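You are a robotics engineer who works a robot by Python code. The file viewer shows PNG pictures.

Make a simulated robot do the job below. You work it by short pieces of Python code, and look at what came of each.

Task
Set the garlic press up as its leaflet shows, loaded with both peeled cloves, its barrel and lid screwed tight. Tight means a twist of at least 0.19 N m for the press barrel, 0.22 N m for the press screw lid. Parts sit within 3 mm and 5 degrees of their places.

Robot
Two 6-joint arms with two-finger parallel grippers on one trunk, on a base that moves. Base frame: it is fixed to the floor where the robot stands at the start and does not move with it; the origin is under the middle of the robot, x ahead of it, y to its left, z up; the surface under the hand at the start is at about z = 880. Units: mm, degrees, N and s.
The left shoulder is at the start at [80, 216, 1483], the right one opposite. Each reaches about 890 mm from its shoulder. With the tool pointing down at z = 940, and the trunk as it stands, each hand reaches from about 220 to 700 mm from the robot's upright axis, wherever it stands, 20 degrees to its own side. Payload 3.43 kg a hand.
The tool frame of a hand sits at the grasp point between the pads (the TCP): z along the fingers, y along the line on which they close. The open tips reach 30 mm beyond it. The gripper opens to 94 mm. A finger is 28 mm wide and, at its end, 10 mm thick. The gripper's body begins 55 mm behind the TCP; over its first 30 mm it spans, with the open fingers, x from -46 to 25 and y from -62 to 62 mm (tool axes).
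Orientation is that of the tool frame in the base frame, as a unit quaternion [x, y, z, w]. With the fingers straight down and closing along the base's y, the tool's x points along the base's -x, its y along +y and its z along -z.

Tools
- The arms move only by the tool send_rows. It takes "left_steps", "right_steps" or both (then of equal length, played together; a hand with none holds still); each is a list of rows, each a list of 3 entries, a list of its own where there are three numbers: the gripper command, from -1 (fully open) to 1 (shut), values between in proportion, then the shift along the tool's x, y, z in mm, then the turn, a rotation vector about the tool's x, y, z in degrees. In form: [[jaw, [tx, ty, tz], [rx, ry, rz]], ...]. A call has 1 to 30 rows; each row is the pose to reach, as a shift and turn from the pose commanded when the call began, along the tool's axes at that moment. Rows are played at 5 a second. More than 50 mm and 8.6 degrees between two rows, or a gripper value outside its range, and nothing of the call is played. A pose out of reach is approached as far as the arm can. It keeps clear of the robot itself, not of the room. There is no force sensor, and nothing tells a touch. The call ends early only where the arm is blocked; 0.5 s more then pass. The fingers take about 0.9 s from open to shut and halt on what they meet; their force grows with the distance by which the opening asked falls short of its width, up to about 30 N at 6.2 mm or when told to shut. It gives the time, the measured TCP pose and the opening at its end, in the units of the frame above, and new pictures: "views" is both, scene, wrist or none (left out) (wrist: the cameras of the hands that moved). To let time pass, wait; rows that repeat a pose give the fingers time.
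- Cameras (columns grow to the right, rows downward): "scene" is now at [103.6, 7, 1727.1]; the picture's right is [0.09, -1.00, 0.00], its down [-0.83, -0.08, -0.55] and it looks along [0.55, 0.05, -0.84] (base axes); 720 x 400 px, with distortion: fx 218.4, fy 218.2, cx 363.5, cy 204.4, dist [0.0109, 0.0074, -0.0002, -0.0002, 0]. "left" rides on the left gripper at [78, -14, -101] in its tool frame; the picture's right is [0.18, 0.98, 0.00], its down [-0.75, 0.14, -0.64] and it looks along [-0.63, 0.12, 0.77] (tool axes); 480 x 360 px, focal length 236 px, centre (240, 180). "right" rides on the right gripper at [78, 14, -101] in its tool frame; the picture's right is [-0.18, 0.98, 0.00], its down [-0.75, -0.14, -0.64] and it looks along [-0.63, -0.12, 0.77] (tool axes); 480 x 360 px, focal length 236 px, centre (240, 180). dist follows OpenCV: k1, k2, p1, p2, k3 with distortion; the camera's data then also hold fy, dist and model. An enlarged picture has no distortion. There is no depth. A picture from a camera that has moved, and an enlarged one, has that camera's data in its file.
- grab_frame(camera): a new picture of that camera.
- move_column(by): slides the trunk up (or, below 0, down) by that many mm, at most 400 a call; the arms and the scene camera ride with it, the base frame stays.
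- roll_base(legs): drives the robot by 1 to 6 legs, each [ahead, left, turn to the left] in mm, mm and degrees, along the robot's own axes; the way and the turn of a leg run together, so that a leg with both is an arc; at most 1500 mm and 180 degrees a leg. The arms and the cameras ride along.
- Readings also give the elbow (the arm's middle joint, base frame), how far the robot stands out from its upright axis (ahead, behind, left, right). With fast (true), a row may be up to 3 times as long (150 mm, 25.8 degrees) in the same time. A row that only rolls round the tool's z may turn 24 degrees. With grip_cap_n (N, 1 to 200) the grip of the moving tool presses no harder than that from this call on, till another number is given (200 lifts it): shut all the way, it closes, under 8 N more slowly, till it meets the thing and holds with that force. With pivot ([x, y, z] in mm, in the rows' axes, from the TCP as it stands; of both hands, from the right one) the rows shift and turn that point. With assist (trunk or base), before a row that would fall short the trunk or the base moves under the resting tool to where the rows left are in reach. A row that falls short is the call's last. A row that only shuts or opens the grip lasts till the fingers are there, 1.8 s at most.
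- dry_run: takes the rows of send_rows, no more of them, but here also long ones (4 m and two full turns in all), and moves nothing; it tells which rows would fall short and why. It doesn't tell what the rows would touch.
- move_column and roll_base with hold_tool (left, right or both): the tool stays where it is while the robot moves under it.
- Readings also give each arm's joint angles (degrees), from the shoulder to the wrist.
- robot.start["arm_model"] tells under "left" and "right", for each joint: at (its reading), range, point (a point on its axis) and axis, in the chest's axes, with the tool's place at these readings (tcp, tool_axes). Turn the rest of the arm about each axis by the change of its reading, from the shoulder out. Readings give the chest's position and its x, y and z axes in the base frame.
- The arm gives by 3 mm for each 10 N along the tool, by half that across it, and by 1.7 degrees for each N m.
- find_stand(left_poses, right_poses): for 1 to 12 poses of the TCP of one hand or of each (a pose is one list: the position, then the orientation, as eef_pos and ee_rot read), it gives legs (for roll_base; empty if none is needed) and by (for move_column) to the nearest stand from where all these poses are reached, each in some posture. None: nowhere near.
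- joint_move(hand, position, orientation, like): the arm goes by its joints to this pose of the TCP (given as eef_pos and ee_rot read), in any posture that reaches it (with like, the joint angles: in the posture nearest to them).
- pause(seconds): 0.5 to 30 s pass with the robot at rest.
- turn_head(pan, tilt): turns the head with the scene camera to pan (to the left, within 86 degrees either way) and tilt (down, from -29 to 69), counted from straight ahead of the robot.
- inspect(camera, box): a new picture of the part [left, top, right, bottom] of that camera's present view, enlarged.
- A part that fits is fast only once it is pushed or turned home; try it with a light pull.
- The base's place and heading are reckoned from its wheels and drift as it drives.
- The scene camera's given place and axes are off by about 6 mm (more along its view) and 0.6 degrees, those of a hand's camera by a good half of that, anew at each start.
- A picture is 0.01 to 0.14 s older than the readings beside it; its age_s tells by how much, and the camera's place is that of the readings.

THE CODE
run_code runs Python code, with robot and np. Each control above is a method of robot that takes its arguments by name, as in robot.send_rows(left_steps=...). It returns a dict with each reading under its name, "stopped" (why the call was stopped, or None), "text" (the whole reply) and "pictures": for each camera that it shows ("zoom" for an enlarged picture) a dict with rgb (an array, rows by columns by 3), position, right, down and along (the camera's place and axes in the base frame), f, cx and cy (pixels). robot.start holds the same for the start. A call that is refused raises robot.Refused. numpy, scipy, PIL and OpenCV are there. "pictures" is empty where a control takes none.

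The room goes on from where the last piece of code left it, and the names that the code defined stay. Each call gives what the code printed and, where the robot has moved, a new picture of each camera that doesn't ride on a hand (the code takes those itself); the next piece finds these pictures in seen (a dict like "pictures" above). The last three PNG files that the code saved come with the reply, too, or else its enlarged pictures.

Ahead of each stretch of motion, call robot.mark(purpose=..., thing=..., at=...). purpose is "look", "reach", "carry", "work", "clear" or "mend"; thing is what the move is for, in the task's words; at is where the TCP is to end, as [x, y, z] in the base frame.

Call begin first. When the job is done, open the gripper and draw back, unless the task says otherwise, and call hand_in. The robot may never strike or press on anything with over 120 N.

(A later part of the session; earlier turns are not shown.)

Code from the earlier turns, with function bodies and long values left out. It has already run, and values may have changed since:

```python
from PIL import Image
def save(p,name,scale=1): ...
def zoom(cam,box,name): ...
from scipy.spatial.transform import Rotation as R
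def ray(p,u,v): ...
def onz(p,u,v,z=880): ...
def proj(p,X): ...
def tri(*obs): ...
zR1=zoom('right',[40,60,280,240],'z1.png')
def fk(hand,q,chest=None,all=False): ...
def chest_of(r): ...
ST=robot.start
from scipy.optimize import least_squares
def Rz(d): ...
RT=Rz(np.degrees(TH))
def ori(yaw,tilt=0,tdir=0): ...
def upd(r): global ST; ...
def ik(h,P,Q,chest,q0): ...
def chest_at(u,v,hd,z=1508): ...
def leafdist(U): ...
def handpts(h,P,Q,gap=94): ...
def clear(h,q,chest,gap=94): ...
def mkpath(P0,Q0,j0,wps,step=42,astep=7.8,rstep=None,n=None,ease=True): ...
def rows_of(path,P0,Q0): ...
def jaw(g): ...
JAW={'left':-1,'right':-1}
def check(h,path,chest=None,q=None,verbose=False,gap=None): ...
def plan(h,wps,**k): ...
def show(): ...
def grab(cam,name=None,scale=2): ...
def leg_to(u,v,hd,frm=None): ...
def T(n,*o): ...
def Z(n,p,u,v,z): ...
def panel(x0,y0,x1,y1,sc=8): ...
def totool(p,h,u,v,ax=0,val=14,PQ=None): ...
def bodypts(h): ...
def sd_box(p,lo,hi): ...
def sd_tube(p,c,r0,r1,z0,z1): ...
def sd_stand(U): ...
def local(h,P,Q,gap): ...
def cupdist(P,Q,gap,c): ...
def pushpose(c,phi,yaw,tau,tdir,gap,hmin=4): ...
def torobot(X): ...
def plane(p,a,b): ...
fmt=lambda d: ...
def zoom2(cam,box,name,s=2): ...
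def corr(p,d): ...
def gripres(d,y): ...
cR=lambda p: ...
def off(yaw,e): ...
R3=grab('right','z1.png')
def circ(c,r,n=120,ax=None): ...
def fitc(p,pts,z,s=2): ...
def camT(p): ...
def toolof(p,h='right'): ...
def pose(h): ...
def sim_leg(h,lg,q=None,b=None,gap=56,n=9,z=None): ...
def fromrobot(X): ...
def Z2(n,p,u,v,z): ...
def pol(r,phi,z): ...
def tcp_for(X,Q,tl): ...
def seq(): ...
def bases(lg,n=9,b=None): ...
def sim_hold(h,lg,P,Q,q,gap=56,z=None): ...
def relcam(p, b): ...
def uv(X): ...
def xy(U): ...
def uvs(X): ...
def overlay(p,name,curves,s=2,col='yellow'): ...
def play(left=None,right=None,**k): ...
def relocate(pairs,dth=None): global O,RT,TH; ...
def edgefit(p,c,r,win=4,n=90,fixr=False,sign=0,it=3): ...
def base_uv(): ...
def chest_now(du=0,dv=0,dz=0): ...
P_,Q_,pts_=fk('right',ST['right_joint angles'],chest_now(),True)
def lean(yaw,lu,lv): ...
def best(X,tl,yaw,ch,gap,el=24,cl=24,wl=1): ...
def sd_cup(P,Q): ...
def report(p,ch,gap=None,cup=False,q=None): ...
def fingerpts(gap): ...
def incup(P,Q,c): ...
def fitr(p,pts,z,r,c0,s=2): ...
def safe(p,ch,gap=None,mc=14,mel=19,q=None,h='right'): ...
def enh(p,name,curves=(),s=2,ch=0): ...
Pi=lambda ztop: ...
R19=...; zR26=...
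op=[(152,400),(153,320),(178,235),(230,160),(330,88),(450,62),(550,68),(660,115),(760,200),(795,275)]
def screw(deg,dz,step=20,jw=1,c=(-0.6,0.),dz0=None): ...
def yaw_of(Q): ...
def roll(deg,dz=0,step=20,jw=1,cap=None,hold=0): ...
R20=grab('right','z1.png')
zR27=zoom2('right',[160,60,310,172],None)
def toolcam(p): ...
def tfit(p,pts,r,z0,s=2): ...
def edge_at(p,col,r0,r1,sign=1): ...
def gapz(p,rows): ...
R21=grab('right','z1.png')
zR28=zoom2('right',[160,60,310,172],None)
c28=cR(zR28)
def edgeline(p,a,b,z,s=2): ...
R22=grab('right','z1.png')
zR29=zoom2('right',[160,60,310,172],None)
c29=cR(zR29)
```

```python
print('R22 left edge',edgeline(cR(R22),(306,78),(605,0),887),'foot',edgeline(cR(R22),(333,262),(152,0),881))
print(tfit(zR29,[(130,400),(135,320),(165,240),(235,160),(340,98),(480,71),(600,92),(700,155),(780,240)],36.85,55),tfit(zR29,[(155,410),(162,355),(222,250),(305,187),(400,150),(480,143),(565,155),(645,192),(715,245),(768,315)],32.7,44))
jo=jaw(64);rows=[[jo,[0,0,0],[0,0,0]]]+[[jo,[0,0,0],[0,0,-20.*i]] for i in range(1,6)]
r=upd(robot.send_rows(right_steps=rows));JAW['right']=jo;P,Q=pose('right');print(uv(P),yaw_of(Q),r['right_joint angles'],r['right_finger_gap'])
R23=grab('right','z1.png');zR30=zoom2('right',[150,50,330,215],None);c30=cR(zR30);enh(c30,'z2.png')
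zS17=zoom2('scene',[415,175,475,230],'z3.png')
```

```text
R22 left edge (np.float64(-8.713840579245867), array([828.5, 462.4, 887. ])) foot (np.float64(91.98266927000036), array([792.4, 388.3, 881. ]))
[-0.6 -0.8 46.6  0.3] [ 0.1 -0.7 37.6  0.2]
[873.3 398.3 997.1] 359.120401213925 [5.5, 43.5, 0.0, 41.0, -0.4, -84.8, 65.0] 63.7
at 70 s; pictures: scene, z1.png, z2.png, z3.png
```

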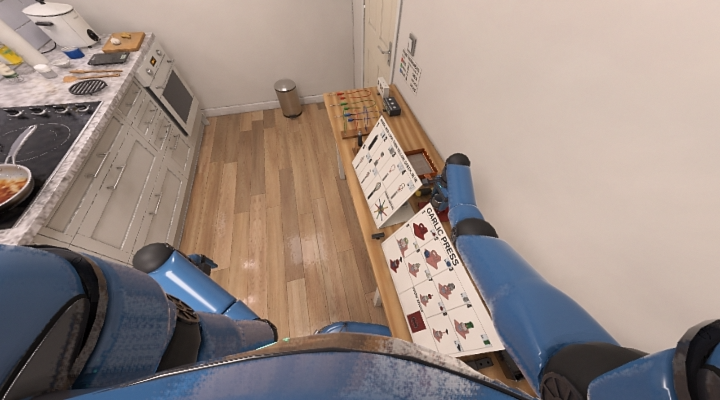

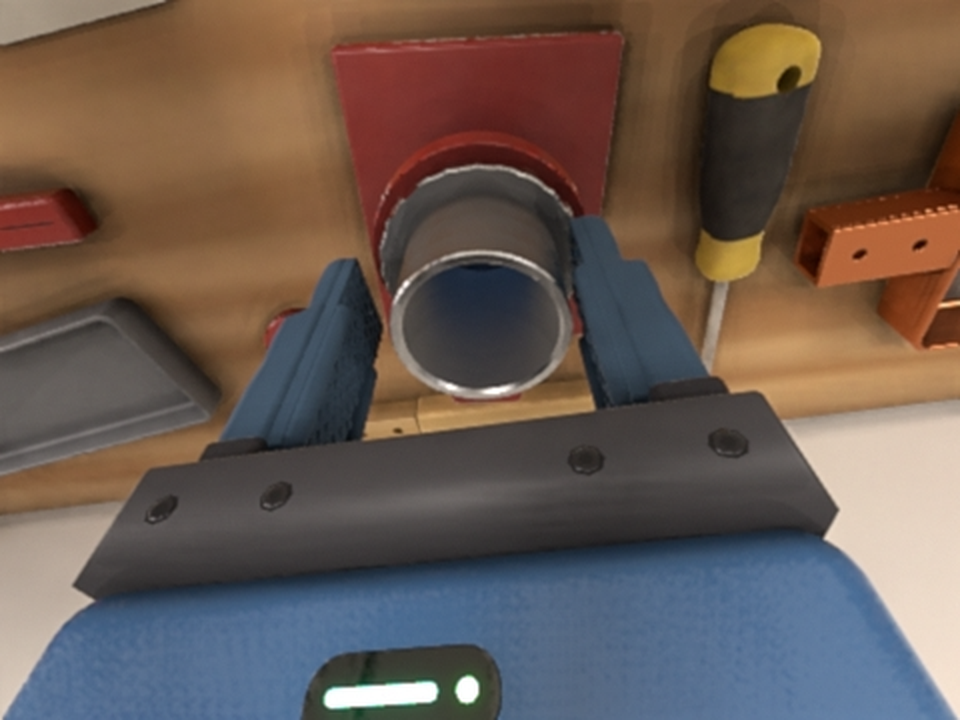

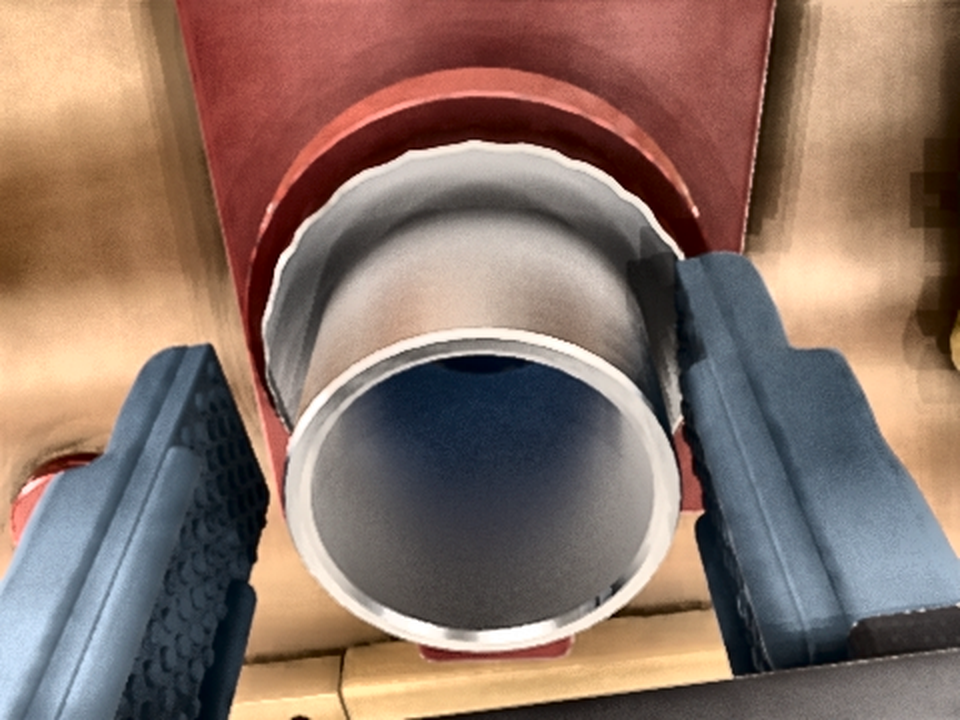

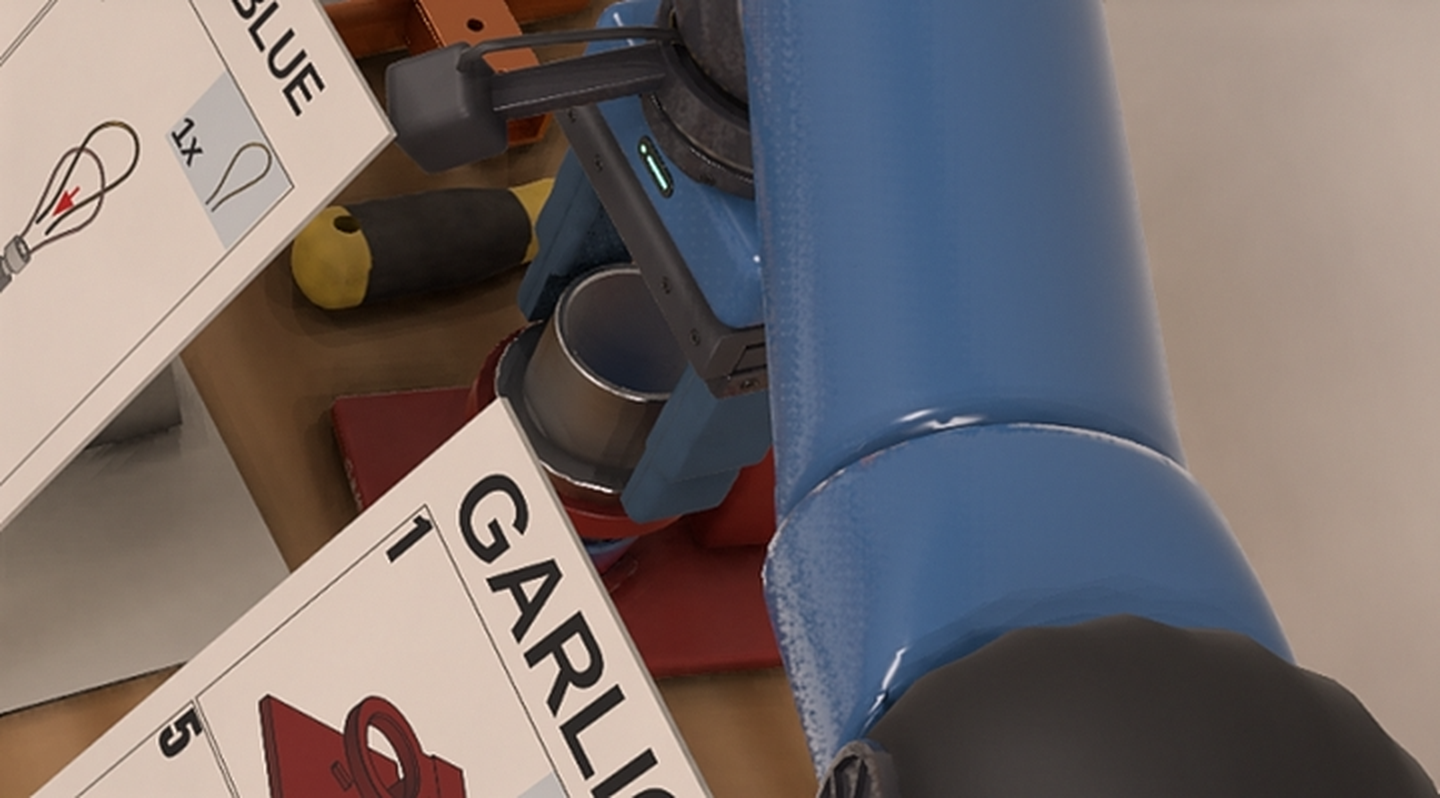

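```python
S6=grab('scene');zl=zoom2('scene',[375,195,505,365],'z3.png')
```

```text
at 70 s; pictures: z3.png
```

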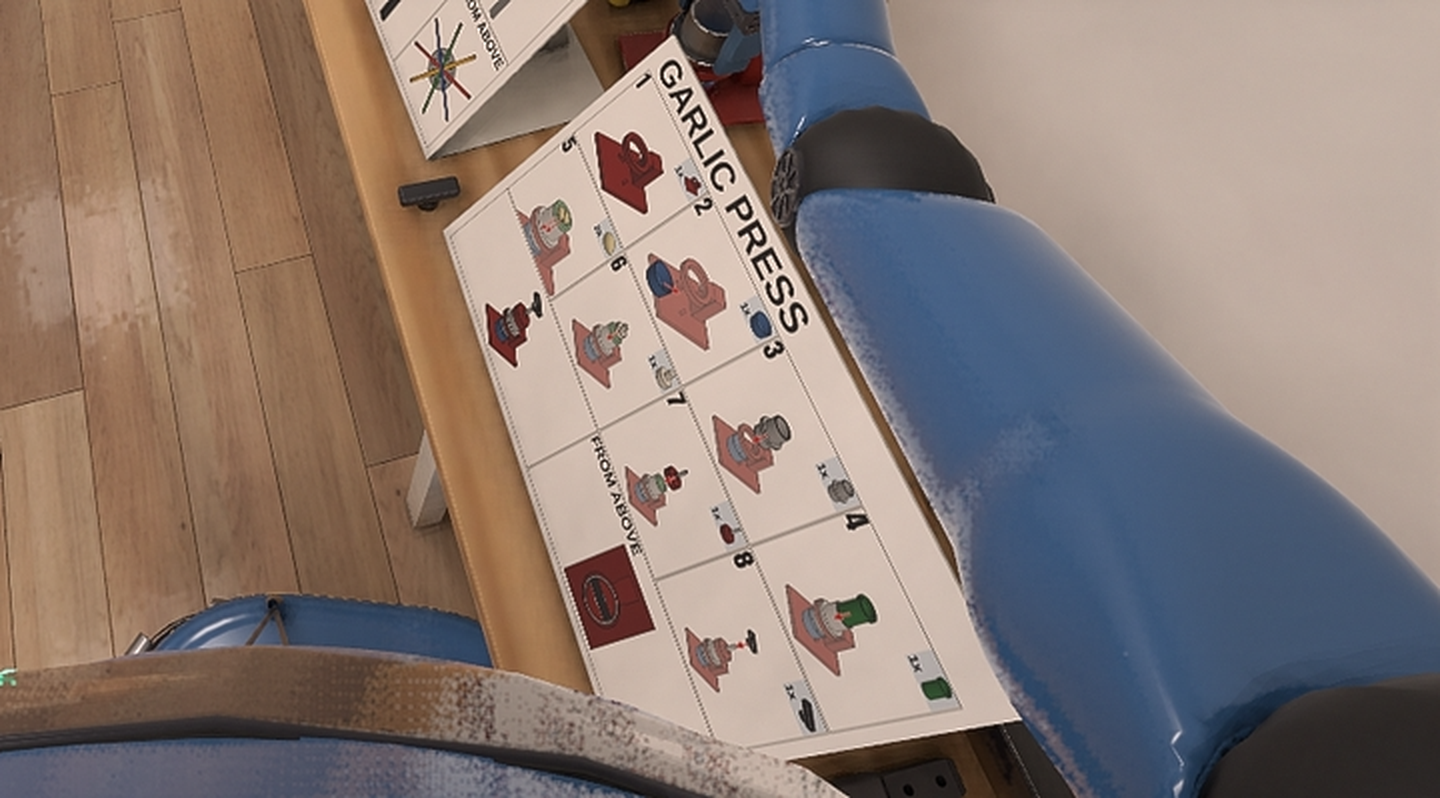

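```python
obj=np.array([[0,0,0],[420,0,0],[0,300.5,0]],float);img=np.array([(671,37),(1018,719),(445,232)])/2
def lf(x):
    Rm=R.from_rotvec(x[3:]).as_matrix();return (proj(zl,x[:3]+obj@Rm.T)-img).ravel()
R0_=RT@np.array([[0,-1,0],[-.507,0,-.862],np.cross([0,-1,0],[-.507,0,-.862])]).T
s=least_squares(lf,np.r_[xy([738,311,1146]),R.from_matrix(R0_).as_rotvec()]);Rm=R.from_rotvec(s.x[3:]).as_matrix();print(uvs(s.x[:3]+obj@Rm.T))
LX=[s.x[:3]];ex=Rm[:,0];ey=Rm[:,1];S2=S6
Image.fromarray(np.hstack([panel(10,120,110,210),panel(110,120,210,210)])).save('z1.png')
Image.fromarray(np.hstack([panel(210,120,310,210),panel(310,120,410,210)])).save('z2.png')
print(tfit(zR30,[(287,470),(320,390),(400,342),(480,327),(570,343),(650,400),(680,480),(655,580),(580,635),(490,651),(390,628),(315,565)],24.6,3),
 tfit(zR30,[(263,330),(277,272),(305,220),(355,178),(410,150),(480,140),(555,150),(615,183),(662,225)],32.7,38),
 tfit(zR30,[(246,320),(255,250),(285,195),(340,135),(410,98),(485,89),(570,105),(640,150),(695,215)],36.85,47))
```

```text
[[ 733.8  304.2 1139.8]
 [ 729.5 -115.7 1141.9]
 [ 583.7  304.5  879.5]]
[-1.   3.5  1.7  0.8] [-0.9  3.2 38.7  0.2] [-1.5  3.1 48.1  0.5]
at 70 s; pictures: z1.png, z2.png
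```

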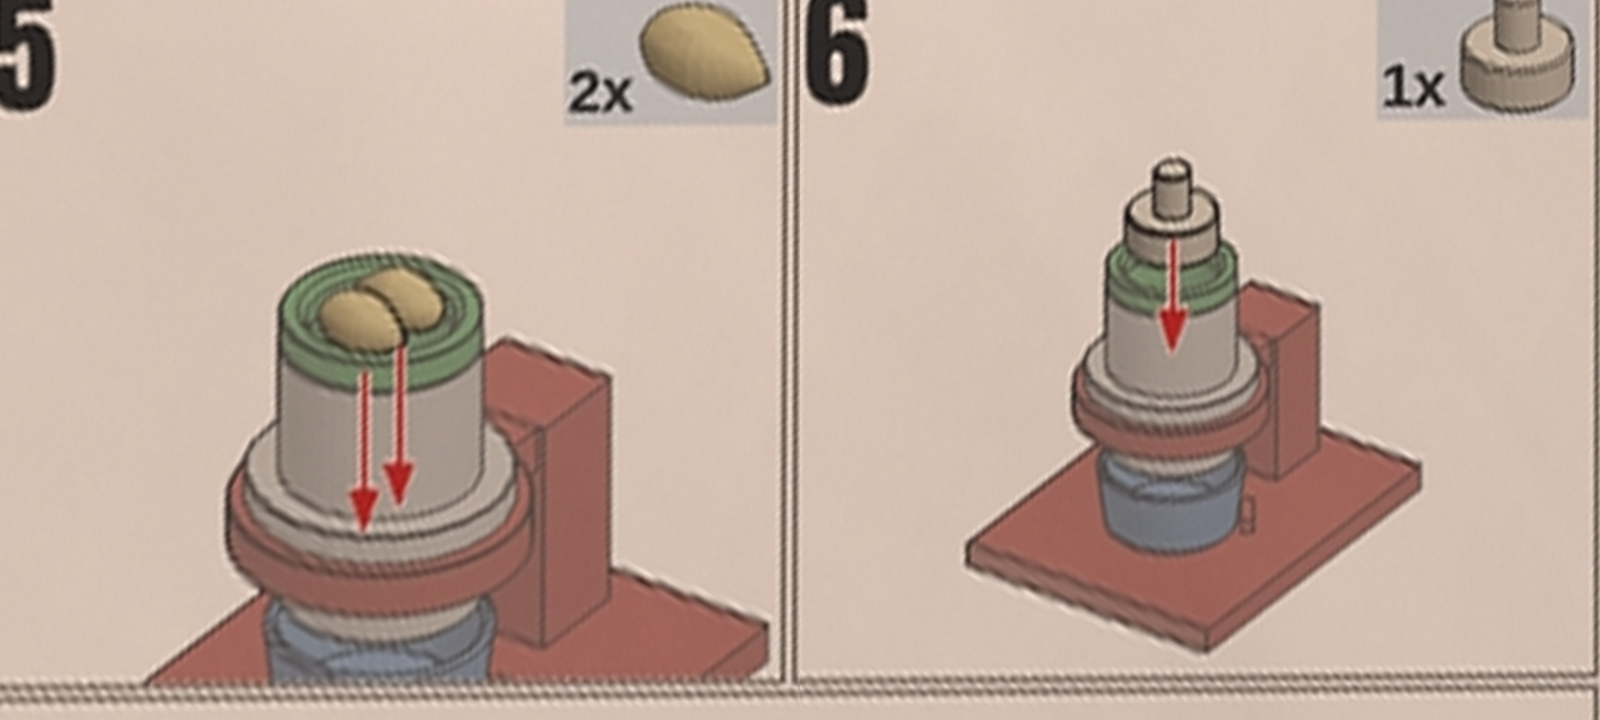

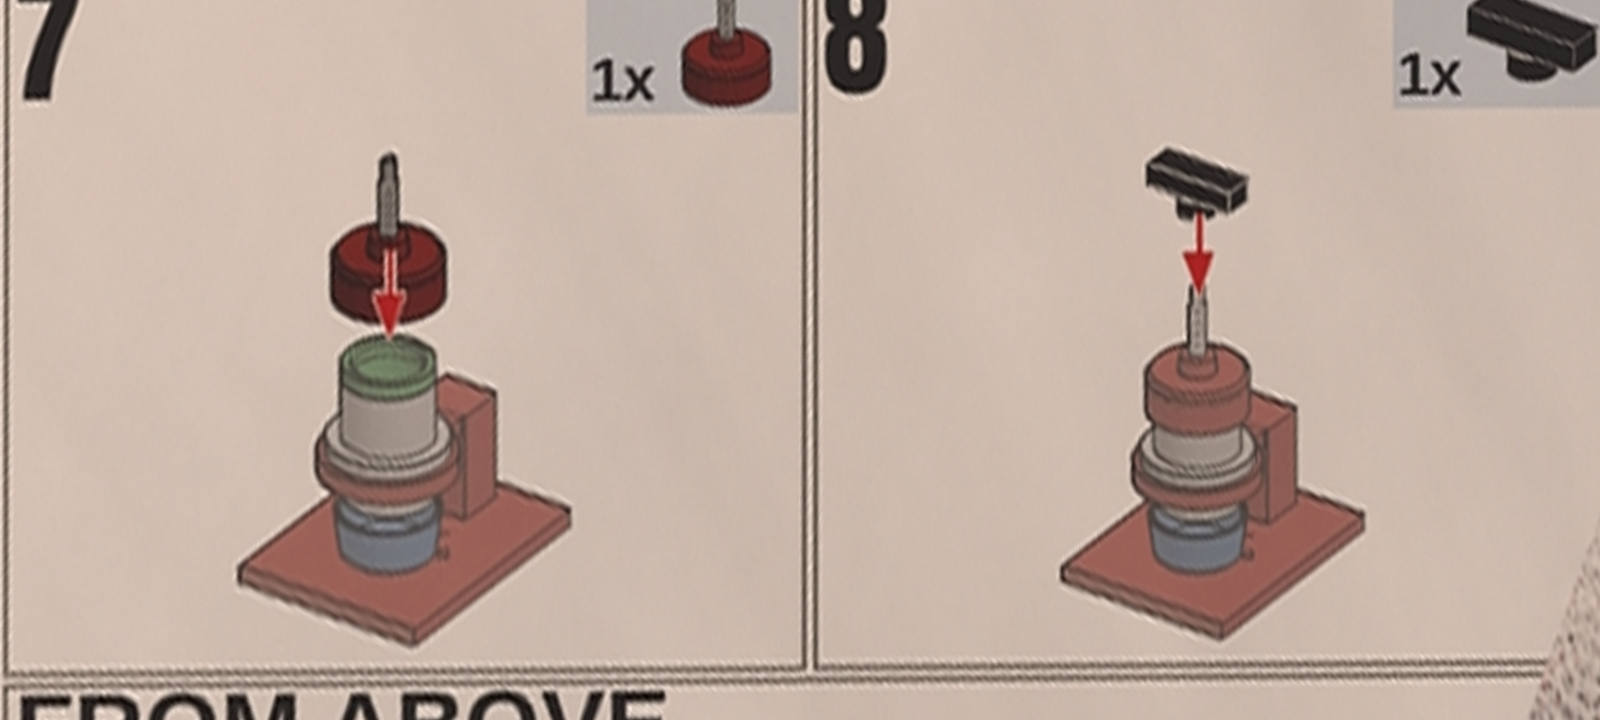

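```python
def standyaw(p): return edgeline(cR(p),*pts_,887)[0]-90
print('front edge',edgeline(cR(R23),(333,48),(622,35),887))
s_=[-0.1,3.9]
rows=[[jaw(60),[s_[0]*.6,s_[1]*.6,4],[0,0,0]],[jaw(57),[*s_,8],[0,0,0]],[1,[*s_,8],[0,0,0]],[1,[*s_,12],[0,0,0]],[1,[*s_,15.3],[0,0,0]]]
rows+=[[1,[*s_,15.3],[0,0,a]] for a in(4,8,12)]
P0,Q0=pose('right')
r=upd(robot.send_rows(right_steps=rows,grip_cap_n=200));JAW['right']=1;P,Q=pose('right');print(Q0.T@(P-P0),yaw_of(Q),r['right_joint angles'],r['right_finger_gap'])
R24=grab('right','z1.png');zR31=zoom2('right',[150,50,330,215],None);enh(cR(zR31),'z2.png')
zS18=zoom2('scene',[415,175,475,230],'z3.png')
```

```text
front edge (np.float64(81.01133831973266), array([813. , 356.9, 887. ]))
[-0.9  3.4  6.7] 349.886989738719 [5.5, 46.2, 0.0, 34.5, -0.1, -80.8, 74.4] 48.5
at 72 s; pictures: scene, z1.png, z2.png, z3.png
```

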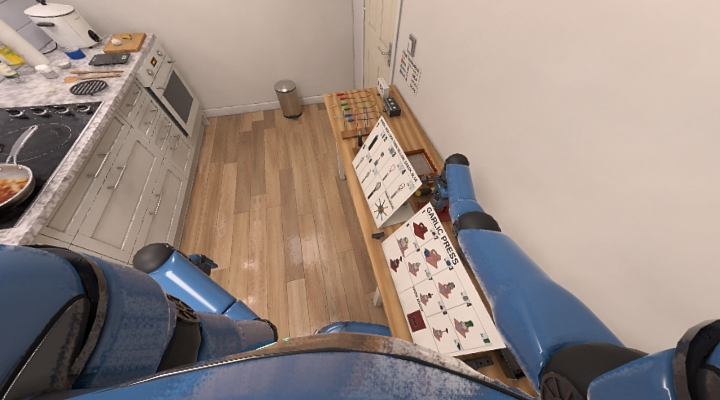

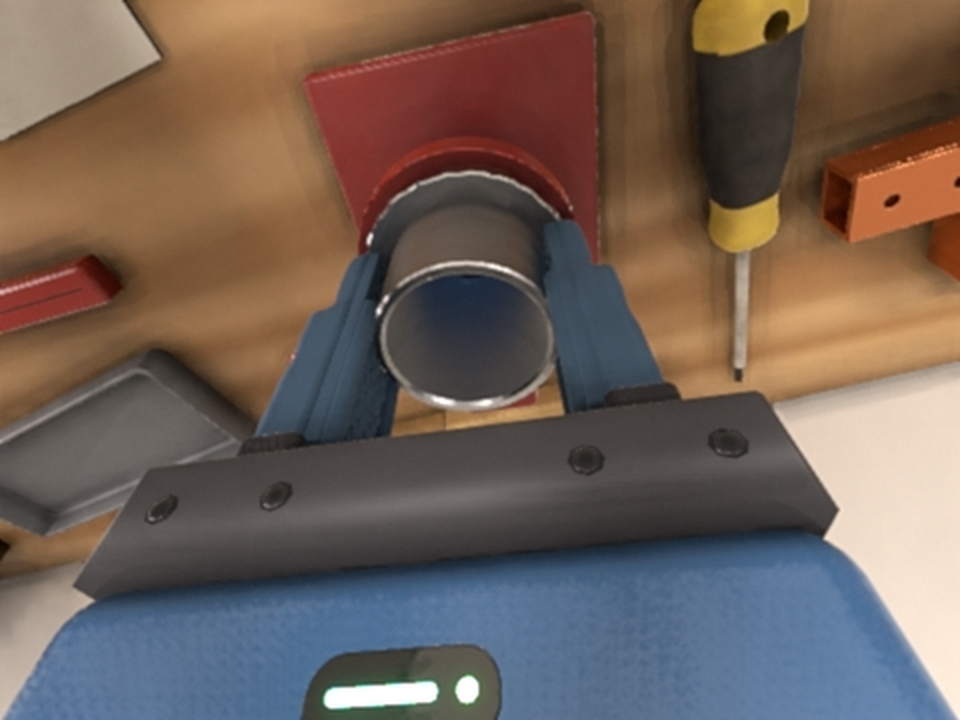

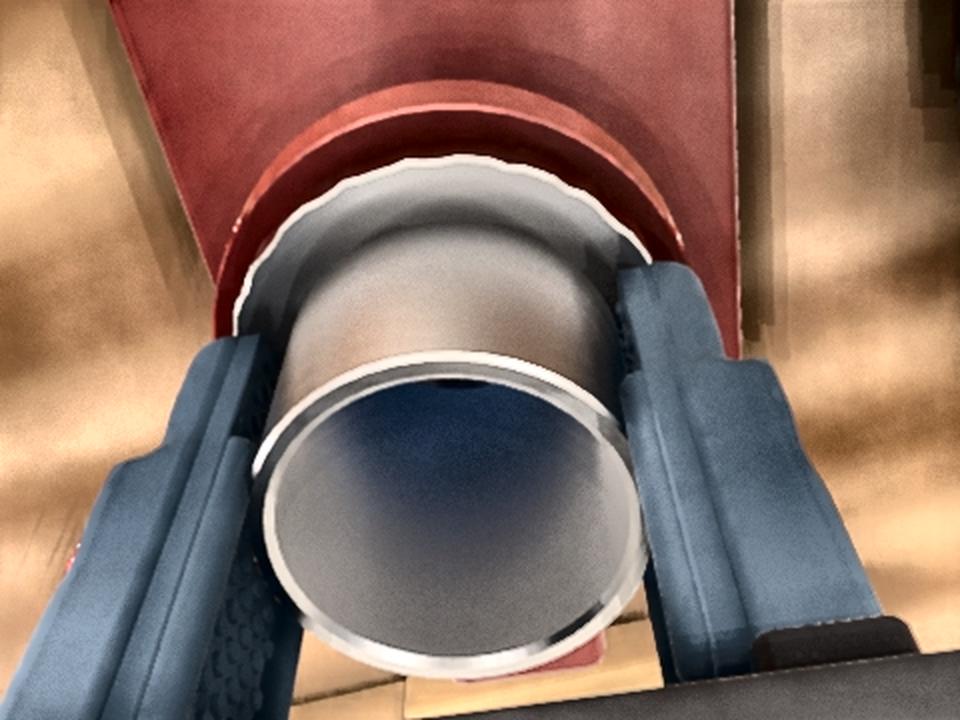

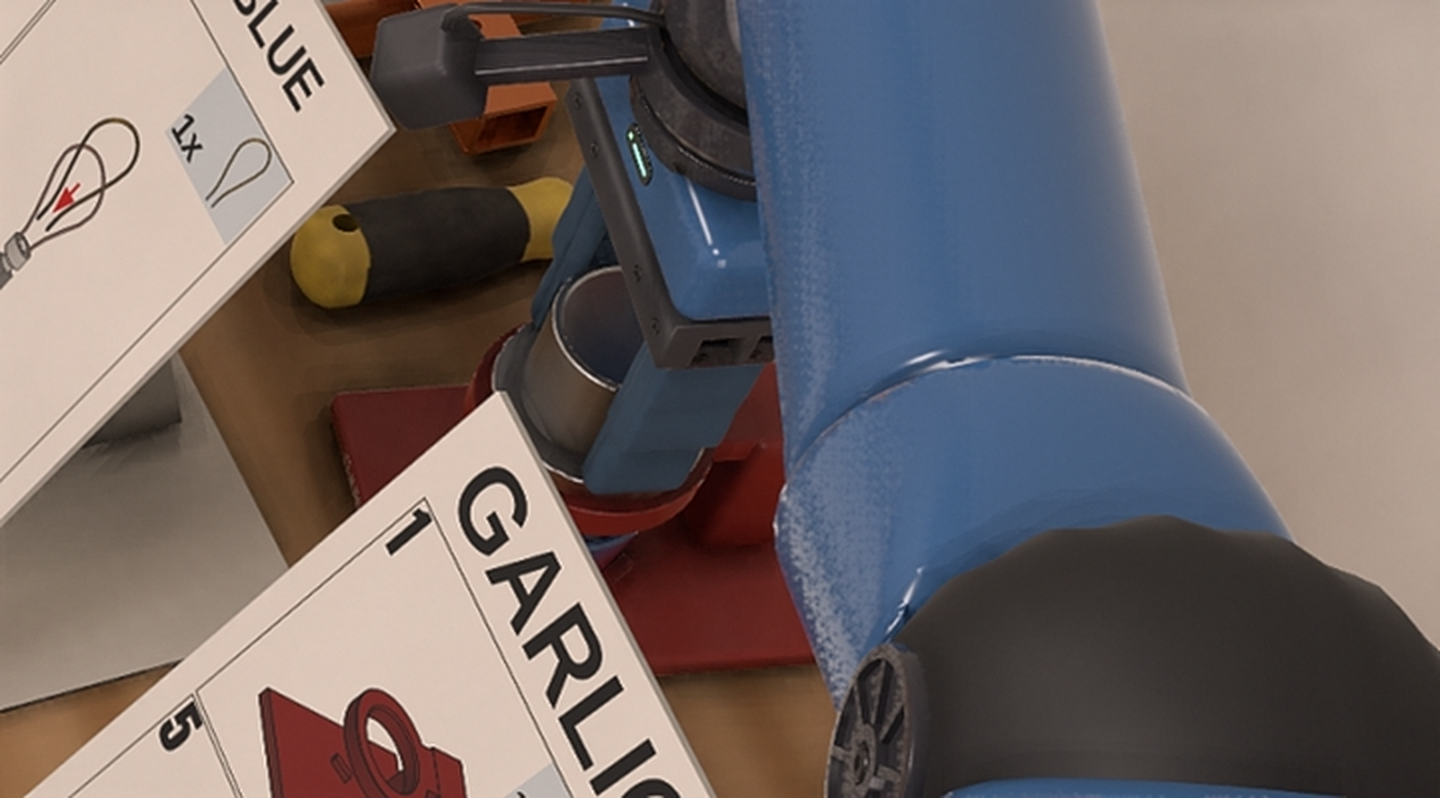

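```python
print('front edge',edgeline(cR(R24),(305,78),(592,15),887))
P,Q=pose('right');CS=np.r_[uv(P+Q@np.array([0,0,0.]))[:2],887];print(CS)
# scene-based first guesses of the parts (reference frame of the start)
SLV=np.array([632,-345,878.]);CL=[np.array([612,-422,890.]),np.array([577,-438,890.])]
B=(198,205,31);lg=leg_to(*B);print(lg)
ch=chest_now()
Pl,Ql_=xy([872,345,1098]),ori(322)
pth=mkpath(P,Q,jaw(64),[(xy([CS[0],CS[1],1035]),ori(345),jaw(70)),(Pl,Ql_,jaw(70))],step=35);safe(pth,ch)
q,_=ik('right',Pl,Ql_,ch,np.array(ST['right_joint angles']));sim_leg('right',lg,q,gap=70)
chB=chest_at(*B,z=1507)
for n,U,yw in[('sleeve',SLV+[0,0,92],290),('sl up',SLV+[0,0,170],290),('clove',CL[0]+[0,0,28],290),('clove2',CL[1]+[0,0,28],290),('c1',[760,-260,1075],290),('c2',[880,-120,1095],290),('c3',[920,130,1100],290),('over',[873,402,1100],290),('seat',[873,402,1025],290)]:
    q,e=ik('right',xy(U),ori(yw),chB,np.array([-40,30,0,60,0,-90,0.]));print(n,'e%.1f'%e,q,clear('right',q,chB,60))
```

```text
front edge (np.float64(79.94133964310278), array([812.2, 358.2, 887. ]))
[874.3 401.6 887. ]
[141.9354108099821, 368.2186257230735, -38.60000000000001]
rows 6 ok True err 0.0 min elbow 40.3 clear [26.7 41.7 79.1 24.9] j5 -111..-85 j7 76..100 j1 6..8
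  base [ 387.  -132.9   69.6] tcp [ 874.7  344.7 1098. ] [ 27.   42.4 100.3  60.8] umax 949
  base [351.5 -98.7  64.8] tcp [ 877.6  336.2 1098. ] [ 33.2  42.6 105.5  66.1] umax 954
  base [318.9 -61.7  60. ] tcp [ 879.8  327.4 1098. ] [ 42.7  42.7 107.1  71.8] umax 957
  base [289.6 -22.   55.1] tcp [ 881.2  318.6 1098. ] [ 54.3  42.8 107.7  72.2] umax 959
  base [263.8  20.   50.3] tcp [ 881.9  309.6 1098. ] [ 67.   43.7 108.1  71.6] umax 959
  base [241.5  64.   45.5] tcp [ 881.9  300.6 1098. ] [ 80.2  46.1 108.1  70.8] umax 958
  base [223.1 109.7  40.7] tcp [ 881.   291.6 1098. ] [ 93.3  49.6 107.3  69.6] umax 956
  base [208.5 156.8  35.8] tcp [ 879.5  282.7 1098. ] [105.9  53.5 105.9  68.2] umax 953
  base [198. 205.  31.] tcp [ 877.1  274.  1098. ] [117.5  57.  103.8  66.5] umax 948
sleeve e0.0 [ 88.9  20.2   0.   75.7  -0.  -95.8  12.1] [205.3 164.3 201.4 141.9]
sl up e0.0 [  88.9   21.5    0.    87.7   -0.  -109.2   12.1] [203.8 179.5 214.6 161.6]
clove e0.0 [ 95.1  34.4   0.   42.8  -0.  -77.3   5.9] [217.9 201.6 248.5 199.1]
clove2 e0.0 [ 99.2  34.6   0.   42.6  -0.  -77.1   1.8] [232.3 222.6 279.1 230.6]
c1 e0.0 [  71.    25.7    0.    86.    -0.  -111.7   30. ] [161.1  96.4 113.5  53.3]
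c2 e0.0 [  50.8   32.2    0.    78.9   -0.  -111.1   50.2] [116.9  52.5 105.3  68.7]
c3 e0.0 [  23.8   34.6    0.    75.7   -0.  -110.2   77.2] [101.9  49.3 144.  108.5]
over e0.0 [  -3.5   45.1    0.    56.4   -0.  -101.5  104.5] [132.6  84.6  93.5  53.8]
seat e0.0 [ -3.5  45.9   0.   41.5  -0.  -87.4 104.5] [133.5  52.2  78.   53.3]
at 72 s; pictures: none, as the robot has not moved
```

```python
robot.mark(purpose='clear',thing='press barrel',at=[float(x) for x in Pl])
# commanded pose = measured + 8.5 mm down, + 2.7 degrees clockwise
Pc,Qc=P+Q[:,2]*8.5,Q@Rz(2.7)
p=[(P+Q[:,2]*7,Q,1),(P+Q[:,2]*0.5,Q,1),(P+Q[:,2]*0.5,Q,jaw(66))]+mkpath(P,Q,jaw(66),[(xy([CS[0],CS[1],1035]),ori(345),jaw(70)),(Pl,Ql_,jaw(70))],step=35)
r=upd(robot.send_rows(right_steps=rows_of(p,Pc,Qc)));JAW['right']=jaw(70);P_,Q_=pose('right');print(uv(P_),yaw_of(Q_))
R25=grab('right','z1.png')
robot.mark(purpose='reach',thing='green sleeve',at=[float(x) for x in xy(SLV+[0,0,92])])
r=upd(robot.roll_base(legs=[leg_to(*B)]));show()
R26=grab('right','z2.png');S7=grab('scene','z3.png')
```

```text
[ 872.   343.7 1095.6] 321.88359054056224
left uv [ 134.9  777.1 1014.6] gap 94.0 q [61.0, 0.2, 0.0, 110.1, 0.2, -110.5, -130.8]
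right uv [ 874.5  281.5 1095.1] gap 70.4 q [8.1, 33.2, 0.0, 77.6, 0.1, -110.8, 99.7]
t 77.5 base [201.1 204.9  32.2] chest z 1506.4
at 78 s; pictures: scene, z1.png, z2.png, z3.png
```

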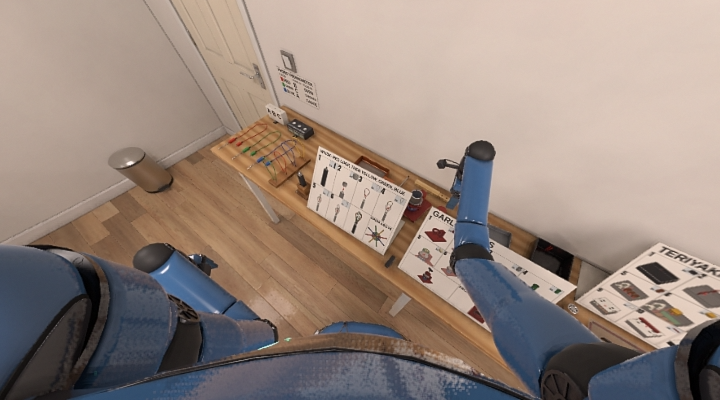

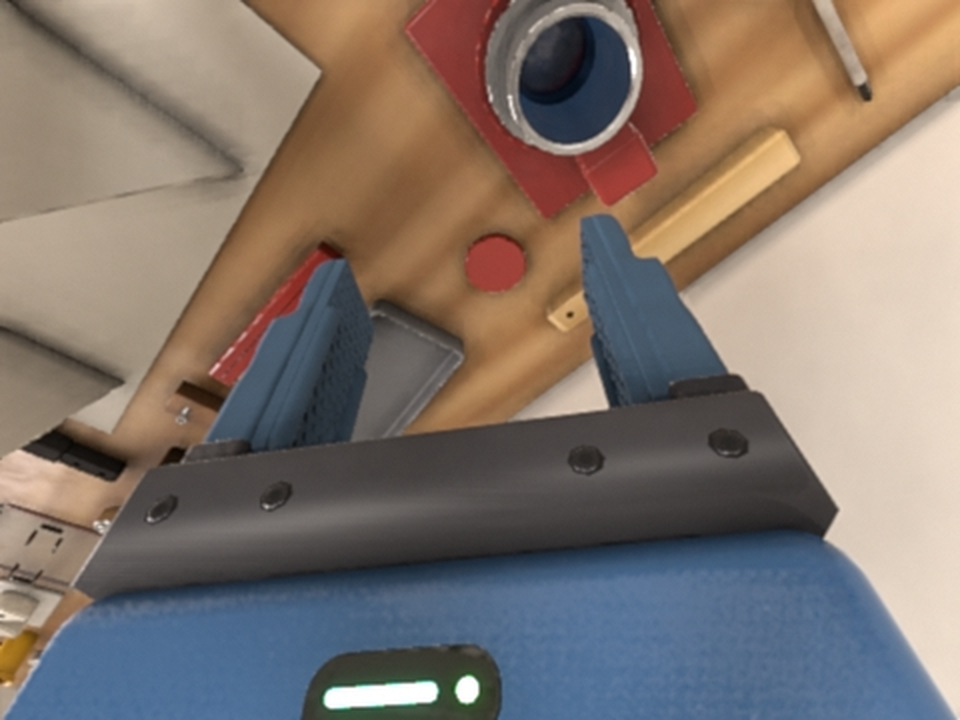

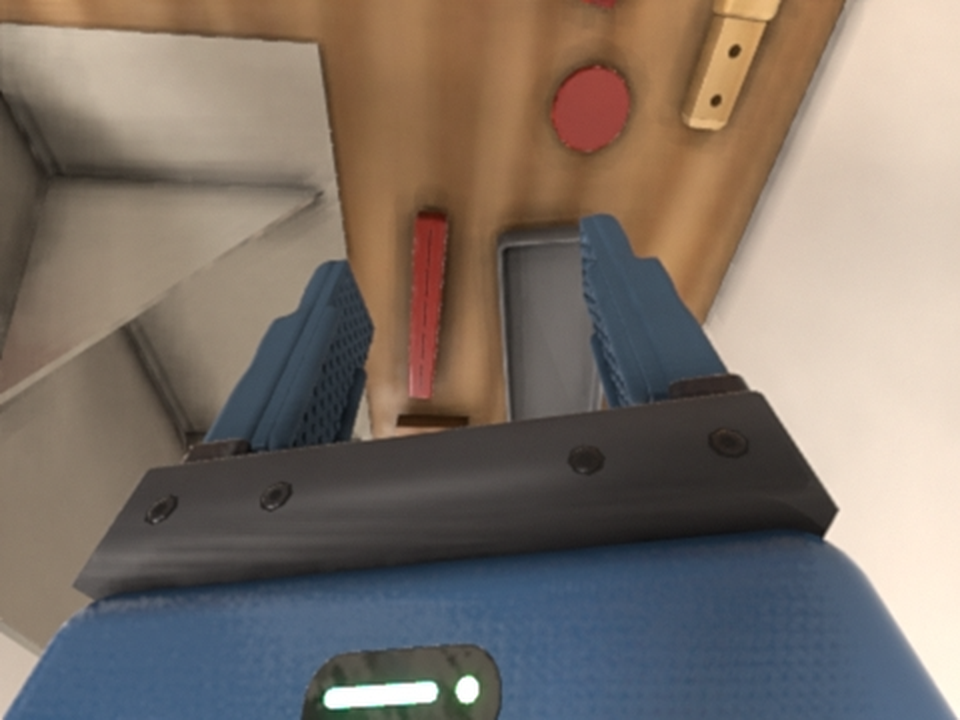

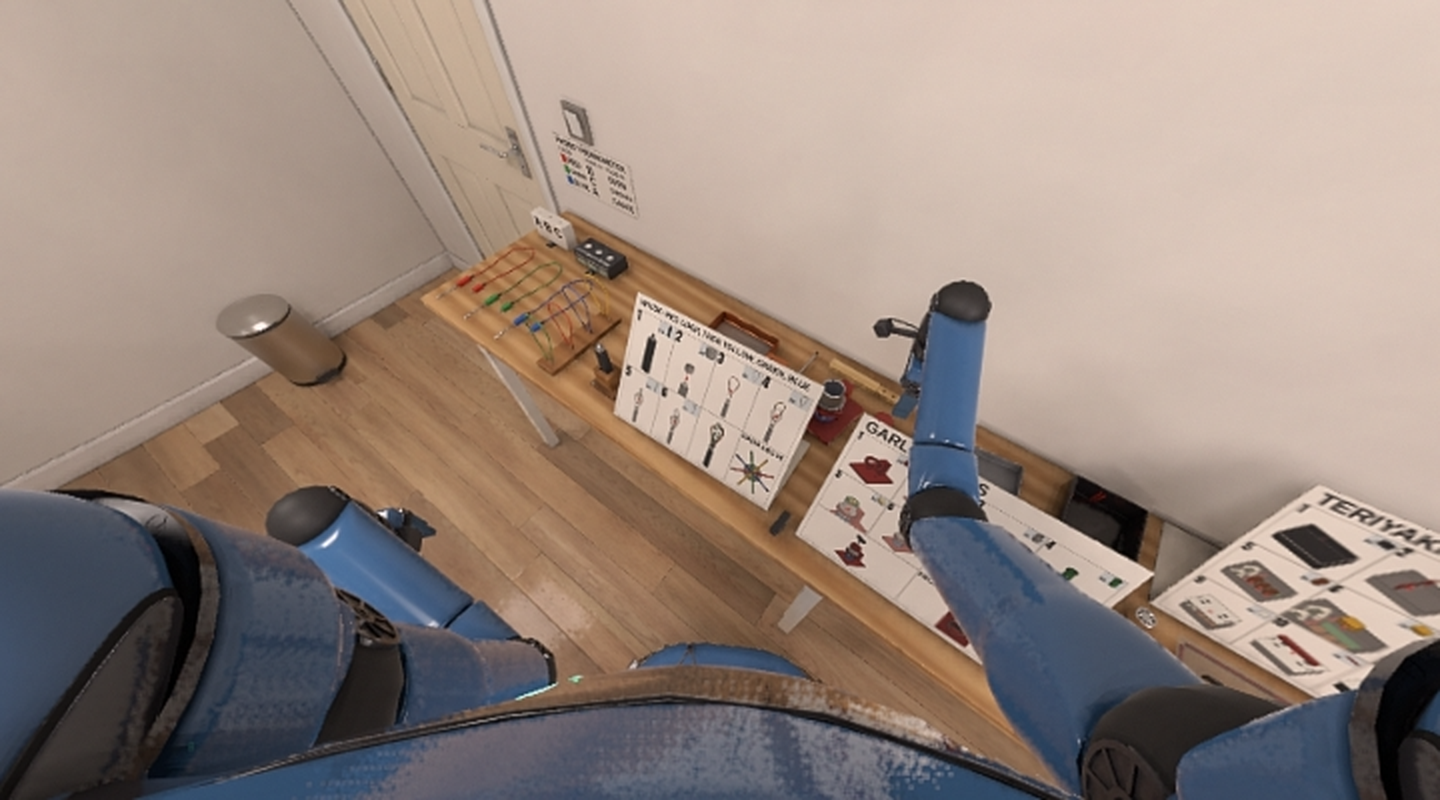

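```python
c=cR(R25);bt=edgefit(c,uv(onz(c,288,39,994)),24.4,win=3);print('barrel top',bt)
f1=Z2('foot',c,321,72,881);f1b=Z2('foot2',c,112,431,881);d1=edgefit(c,uv(onz(c,248,131.5,886)),22);print(d1)
print('stand yaw',edgeline(c,(407,32),(547,218),887))
c=cR(R26);f2=Z2('foot',c,318,43,881);f2b=Z2('foot2',c,372,436,881);d2=edgefit(c,uv(onz(c,295.5,54,886)),22);print(d2)
a1=np.degrees(np.arctan2(*(f1-f1b)[[1,0]]));a2=np.degrees(np.arctan2(*(f2-f2b)[[1,0]]));print(a1,a2,np.degrees(np.arctan2(*(d1[:2]-f1[:2])[[1,0]])),np.degrees(np.arctan2(*(d2[:2]-f2[:2])[[1,0]])))
zS19=zoom2('scene',[385,170,455,235],'z1.png')
```

```text
barrel top [872.4 402.7 994.   23.6   0.3  33. ]
foot [787.2 306.3 881. ]
foot2 [ 786.7 -106.7  881. ]
[944.8 284.4 886.   20.4   0.2  19. ]
stand yaw (np.float64(-9.273693600516681), array([813.3, 355.6, 887. ]))
foot [785.  318.6 881. ]
foot2 [788.7 -11.5 881. ]
[943.5 295.1 886.   22.1   0.3  21. ]
89.92680052683077 90.64055180831089 -7.925162880298399 -8.421480497141626
at 78 s; pictures: z1.png
```

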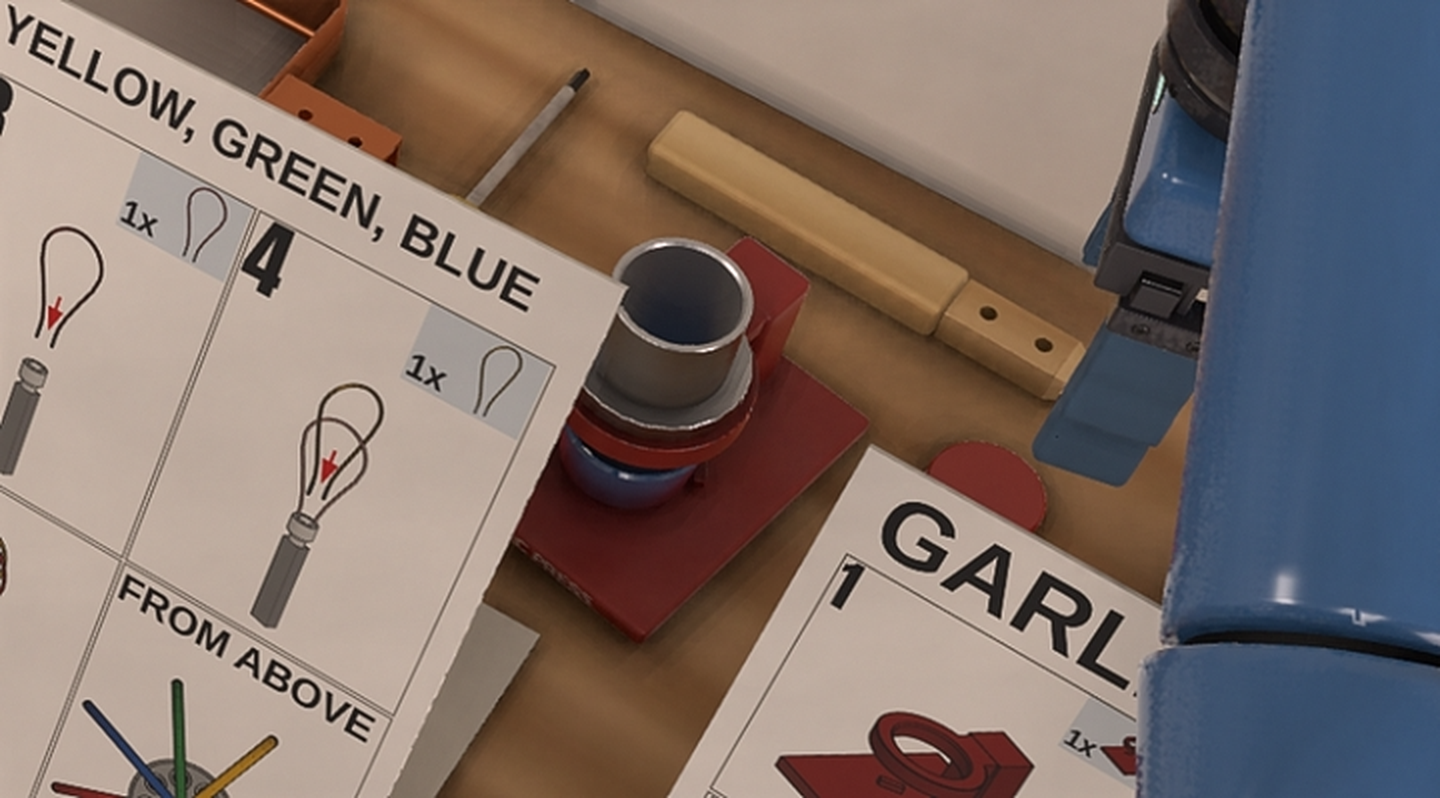

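```python
def uv0(X): return np.array(X,float)@Rz(12.6)
X,e=tri((cR(R3),858/2,311/2),(cR(zR1),202,136));print('sleeve top',uv0(X),e)
for px in((111,134),(64,102)): print('clove',uv0(onz(cR(zR1),*px,892)))
SLV=uv0(X)+[4,0,0];SLV[2]=878
relocate([(f2,f1),(d2[:3],d1[:3])],dth=0.5)
CS=np.array([873.3,402,887.]);SYAW=-9.3
YT=290
ch=chest_now()
p=plan('right',[(xy([915,90,1098]),ori(YT),jaw(70)),(xy([875,-125,1092]),ori(YT),jaw(70)),(xy([765,-262,1068]),ori(YT),jaw(70)),(xy([SLV[0],SLV[1],1030]),ori(YT),jaw(70))],step=46)
if safe(p,ch,mc=25):
    play(right=p)
    R27=grab('right','z1.png');pp=proj(cR(R27),xy(SLV+[0,0,60]))[0]
    zR32=zoom2('right',[pp[0]-70,pp[1]-55,pp[0]+70,pp[1]+50],'z2.png');c32=cR(zR32)
```

```text
sleeve top [ 636.2 -336.4  943.3] [0.4, 0.4]
clove [ 621.1 -435.2  892. ]
clove [ 585.6 -448.3  892. ]
shift [  1.8 -11.5] turn 0.50 res [[-0.3, 1.5], [0.3, -1.5]]
rows 18 ok True err 0.0 min elbow 77.2 clear [99.8 42.6 91.5 46.2] j5 -113..-107 j7 13..96 j1 11..88
right at [ 639.8 -333.7 1031. ] err [-0.3  2.7  1. ] rot err [-0.1 -0.  -0. ] gap 70.4 q [88.1, 19.5, 0.0, 87.8, 0.1, -107.3, 13.4] chest z 1507.6
at 82 s; pictures: scene, z1.png, z2.png
```

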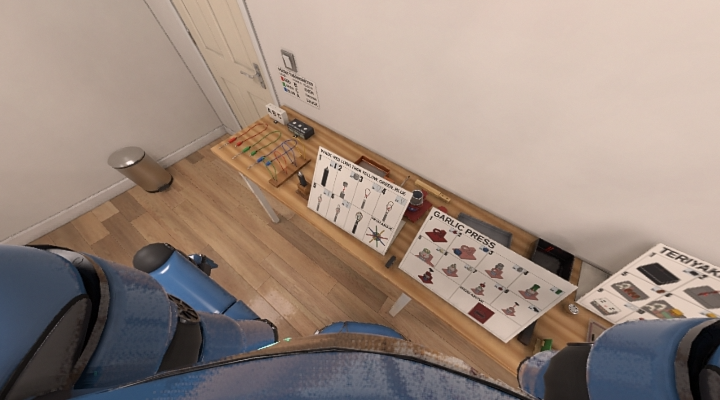

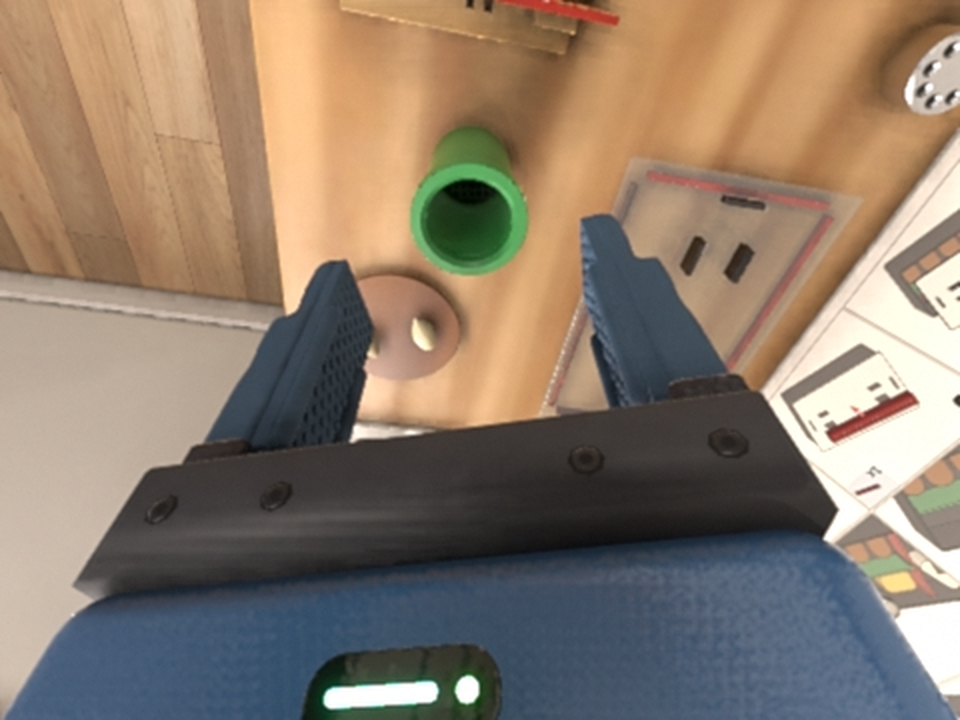

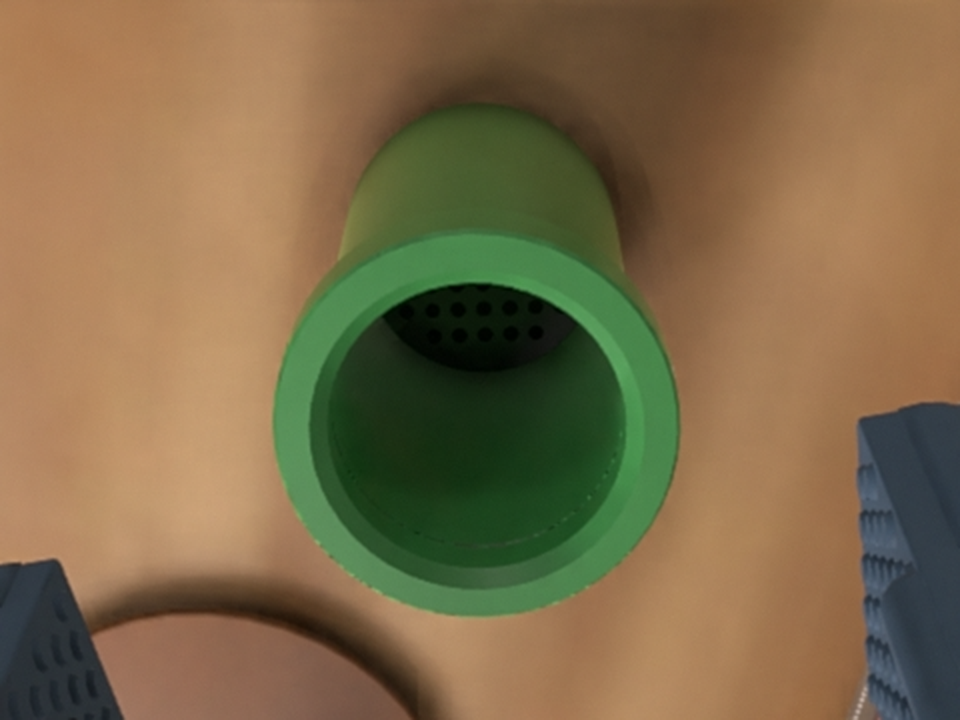

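```python
tp=[(274,420),(300,320),(380,248),(475,231),(570,255),(650,330),(680,425),(655,520),(580,590),(480,616),(380,592),(305,520)]
for z in(942,945,948,951): print(fitc(c32,tp,z),fitc(c32,[(329,425),(370,325),(480,283),(580,320),(625,420),(590,520),(480,566),(370,520)],z-3))
print(fitr(c32,[(352,200),(372,158),(420,115),(480,102),(550,125),(598,178)],878,21,SLV),fitc(c32,[(352,200),(372,158),(420,115),(480,102),(550,125),(598,178)],878))
zR33=zoom2('right',[160,125,245,195],'z1.png')
```

```text
[ 639.9 -341.9  942.    24.9    0.3] [ 640.2 -342.4  939.    18.5    0.2]
[ 639.7 -340.6  945.    24.5    0.3] [ 640.  -341.1  942.    18.2    0.2]
[ 639.6 -339.2  948.    24.1    0.3] [ 639.8 -339.8  945.    18.     0.2]
[ 639.4 -337.9  951.    23.7    0.3] [ 639.7 -338.5  948.    17.7    0.2]
[ 639.5 -340.5  878.    21.     0.4] [ 639.2 -339.5  878.    20.2    0.1]
at 82 s; pictures: z1.png
```

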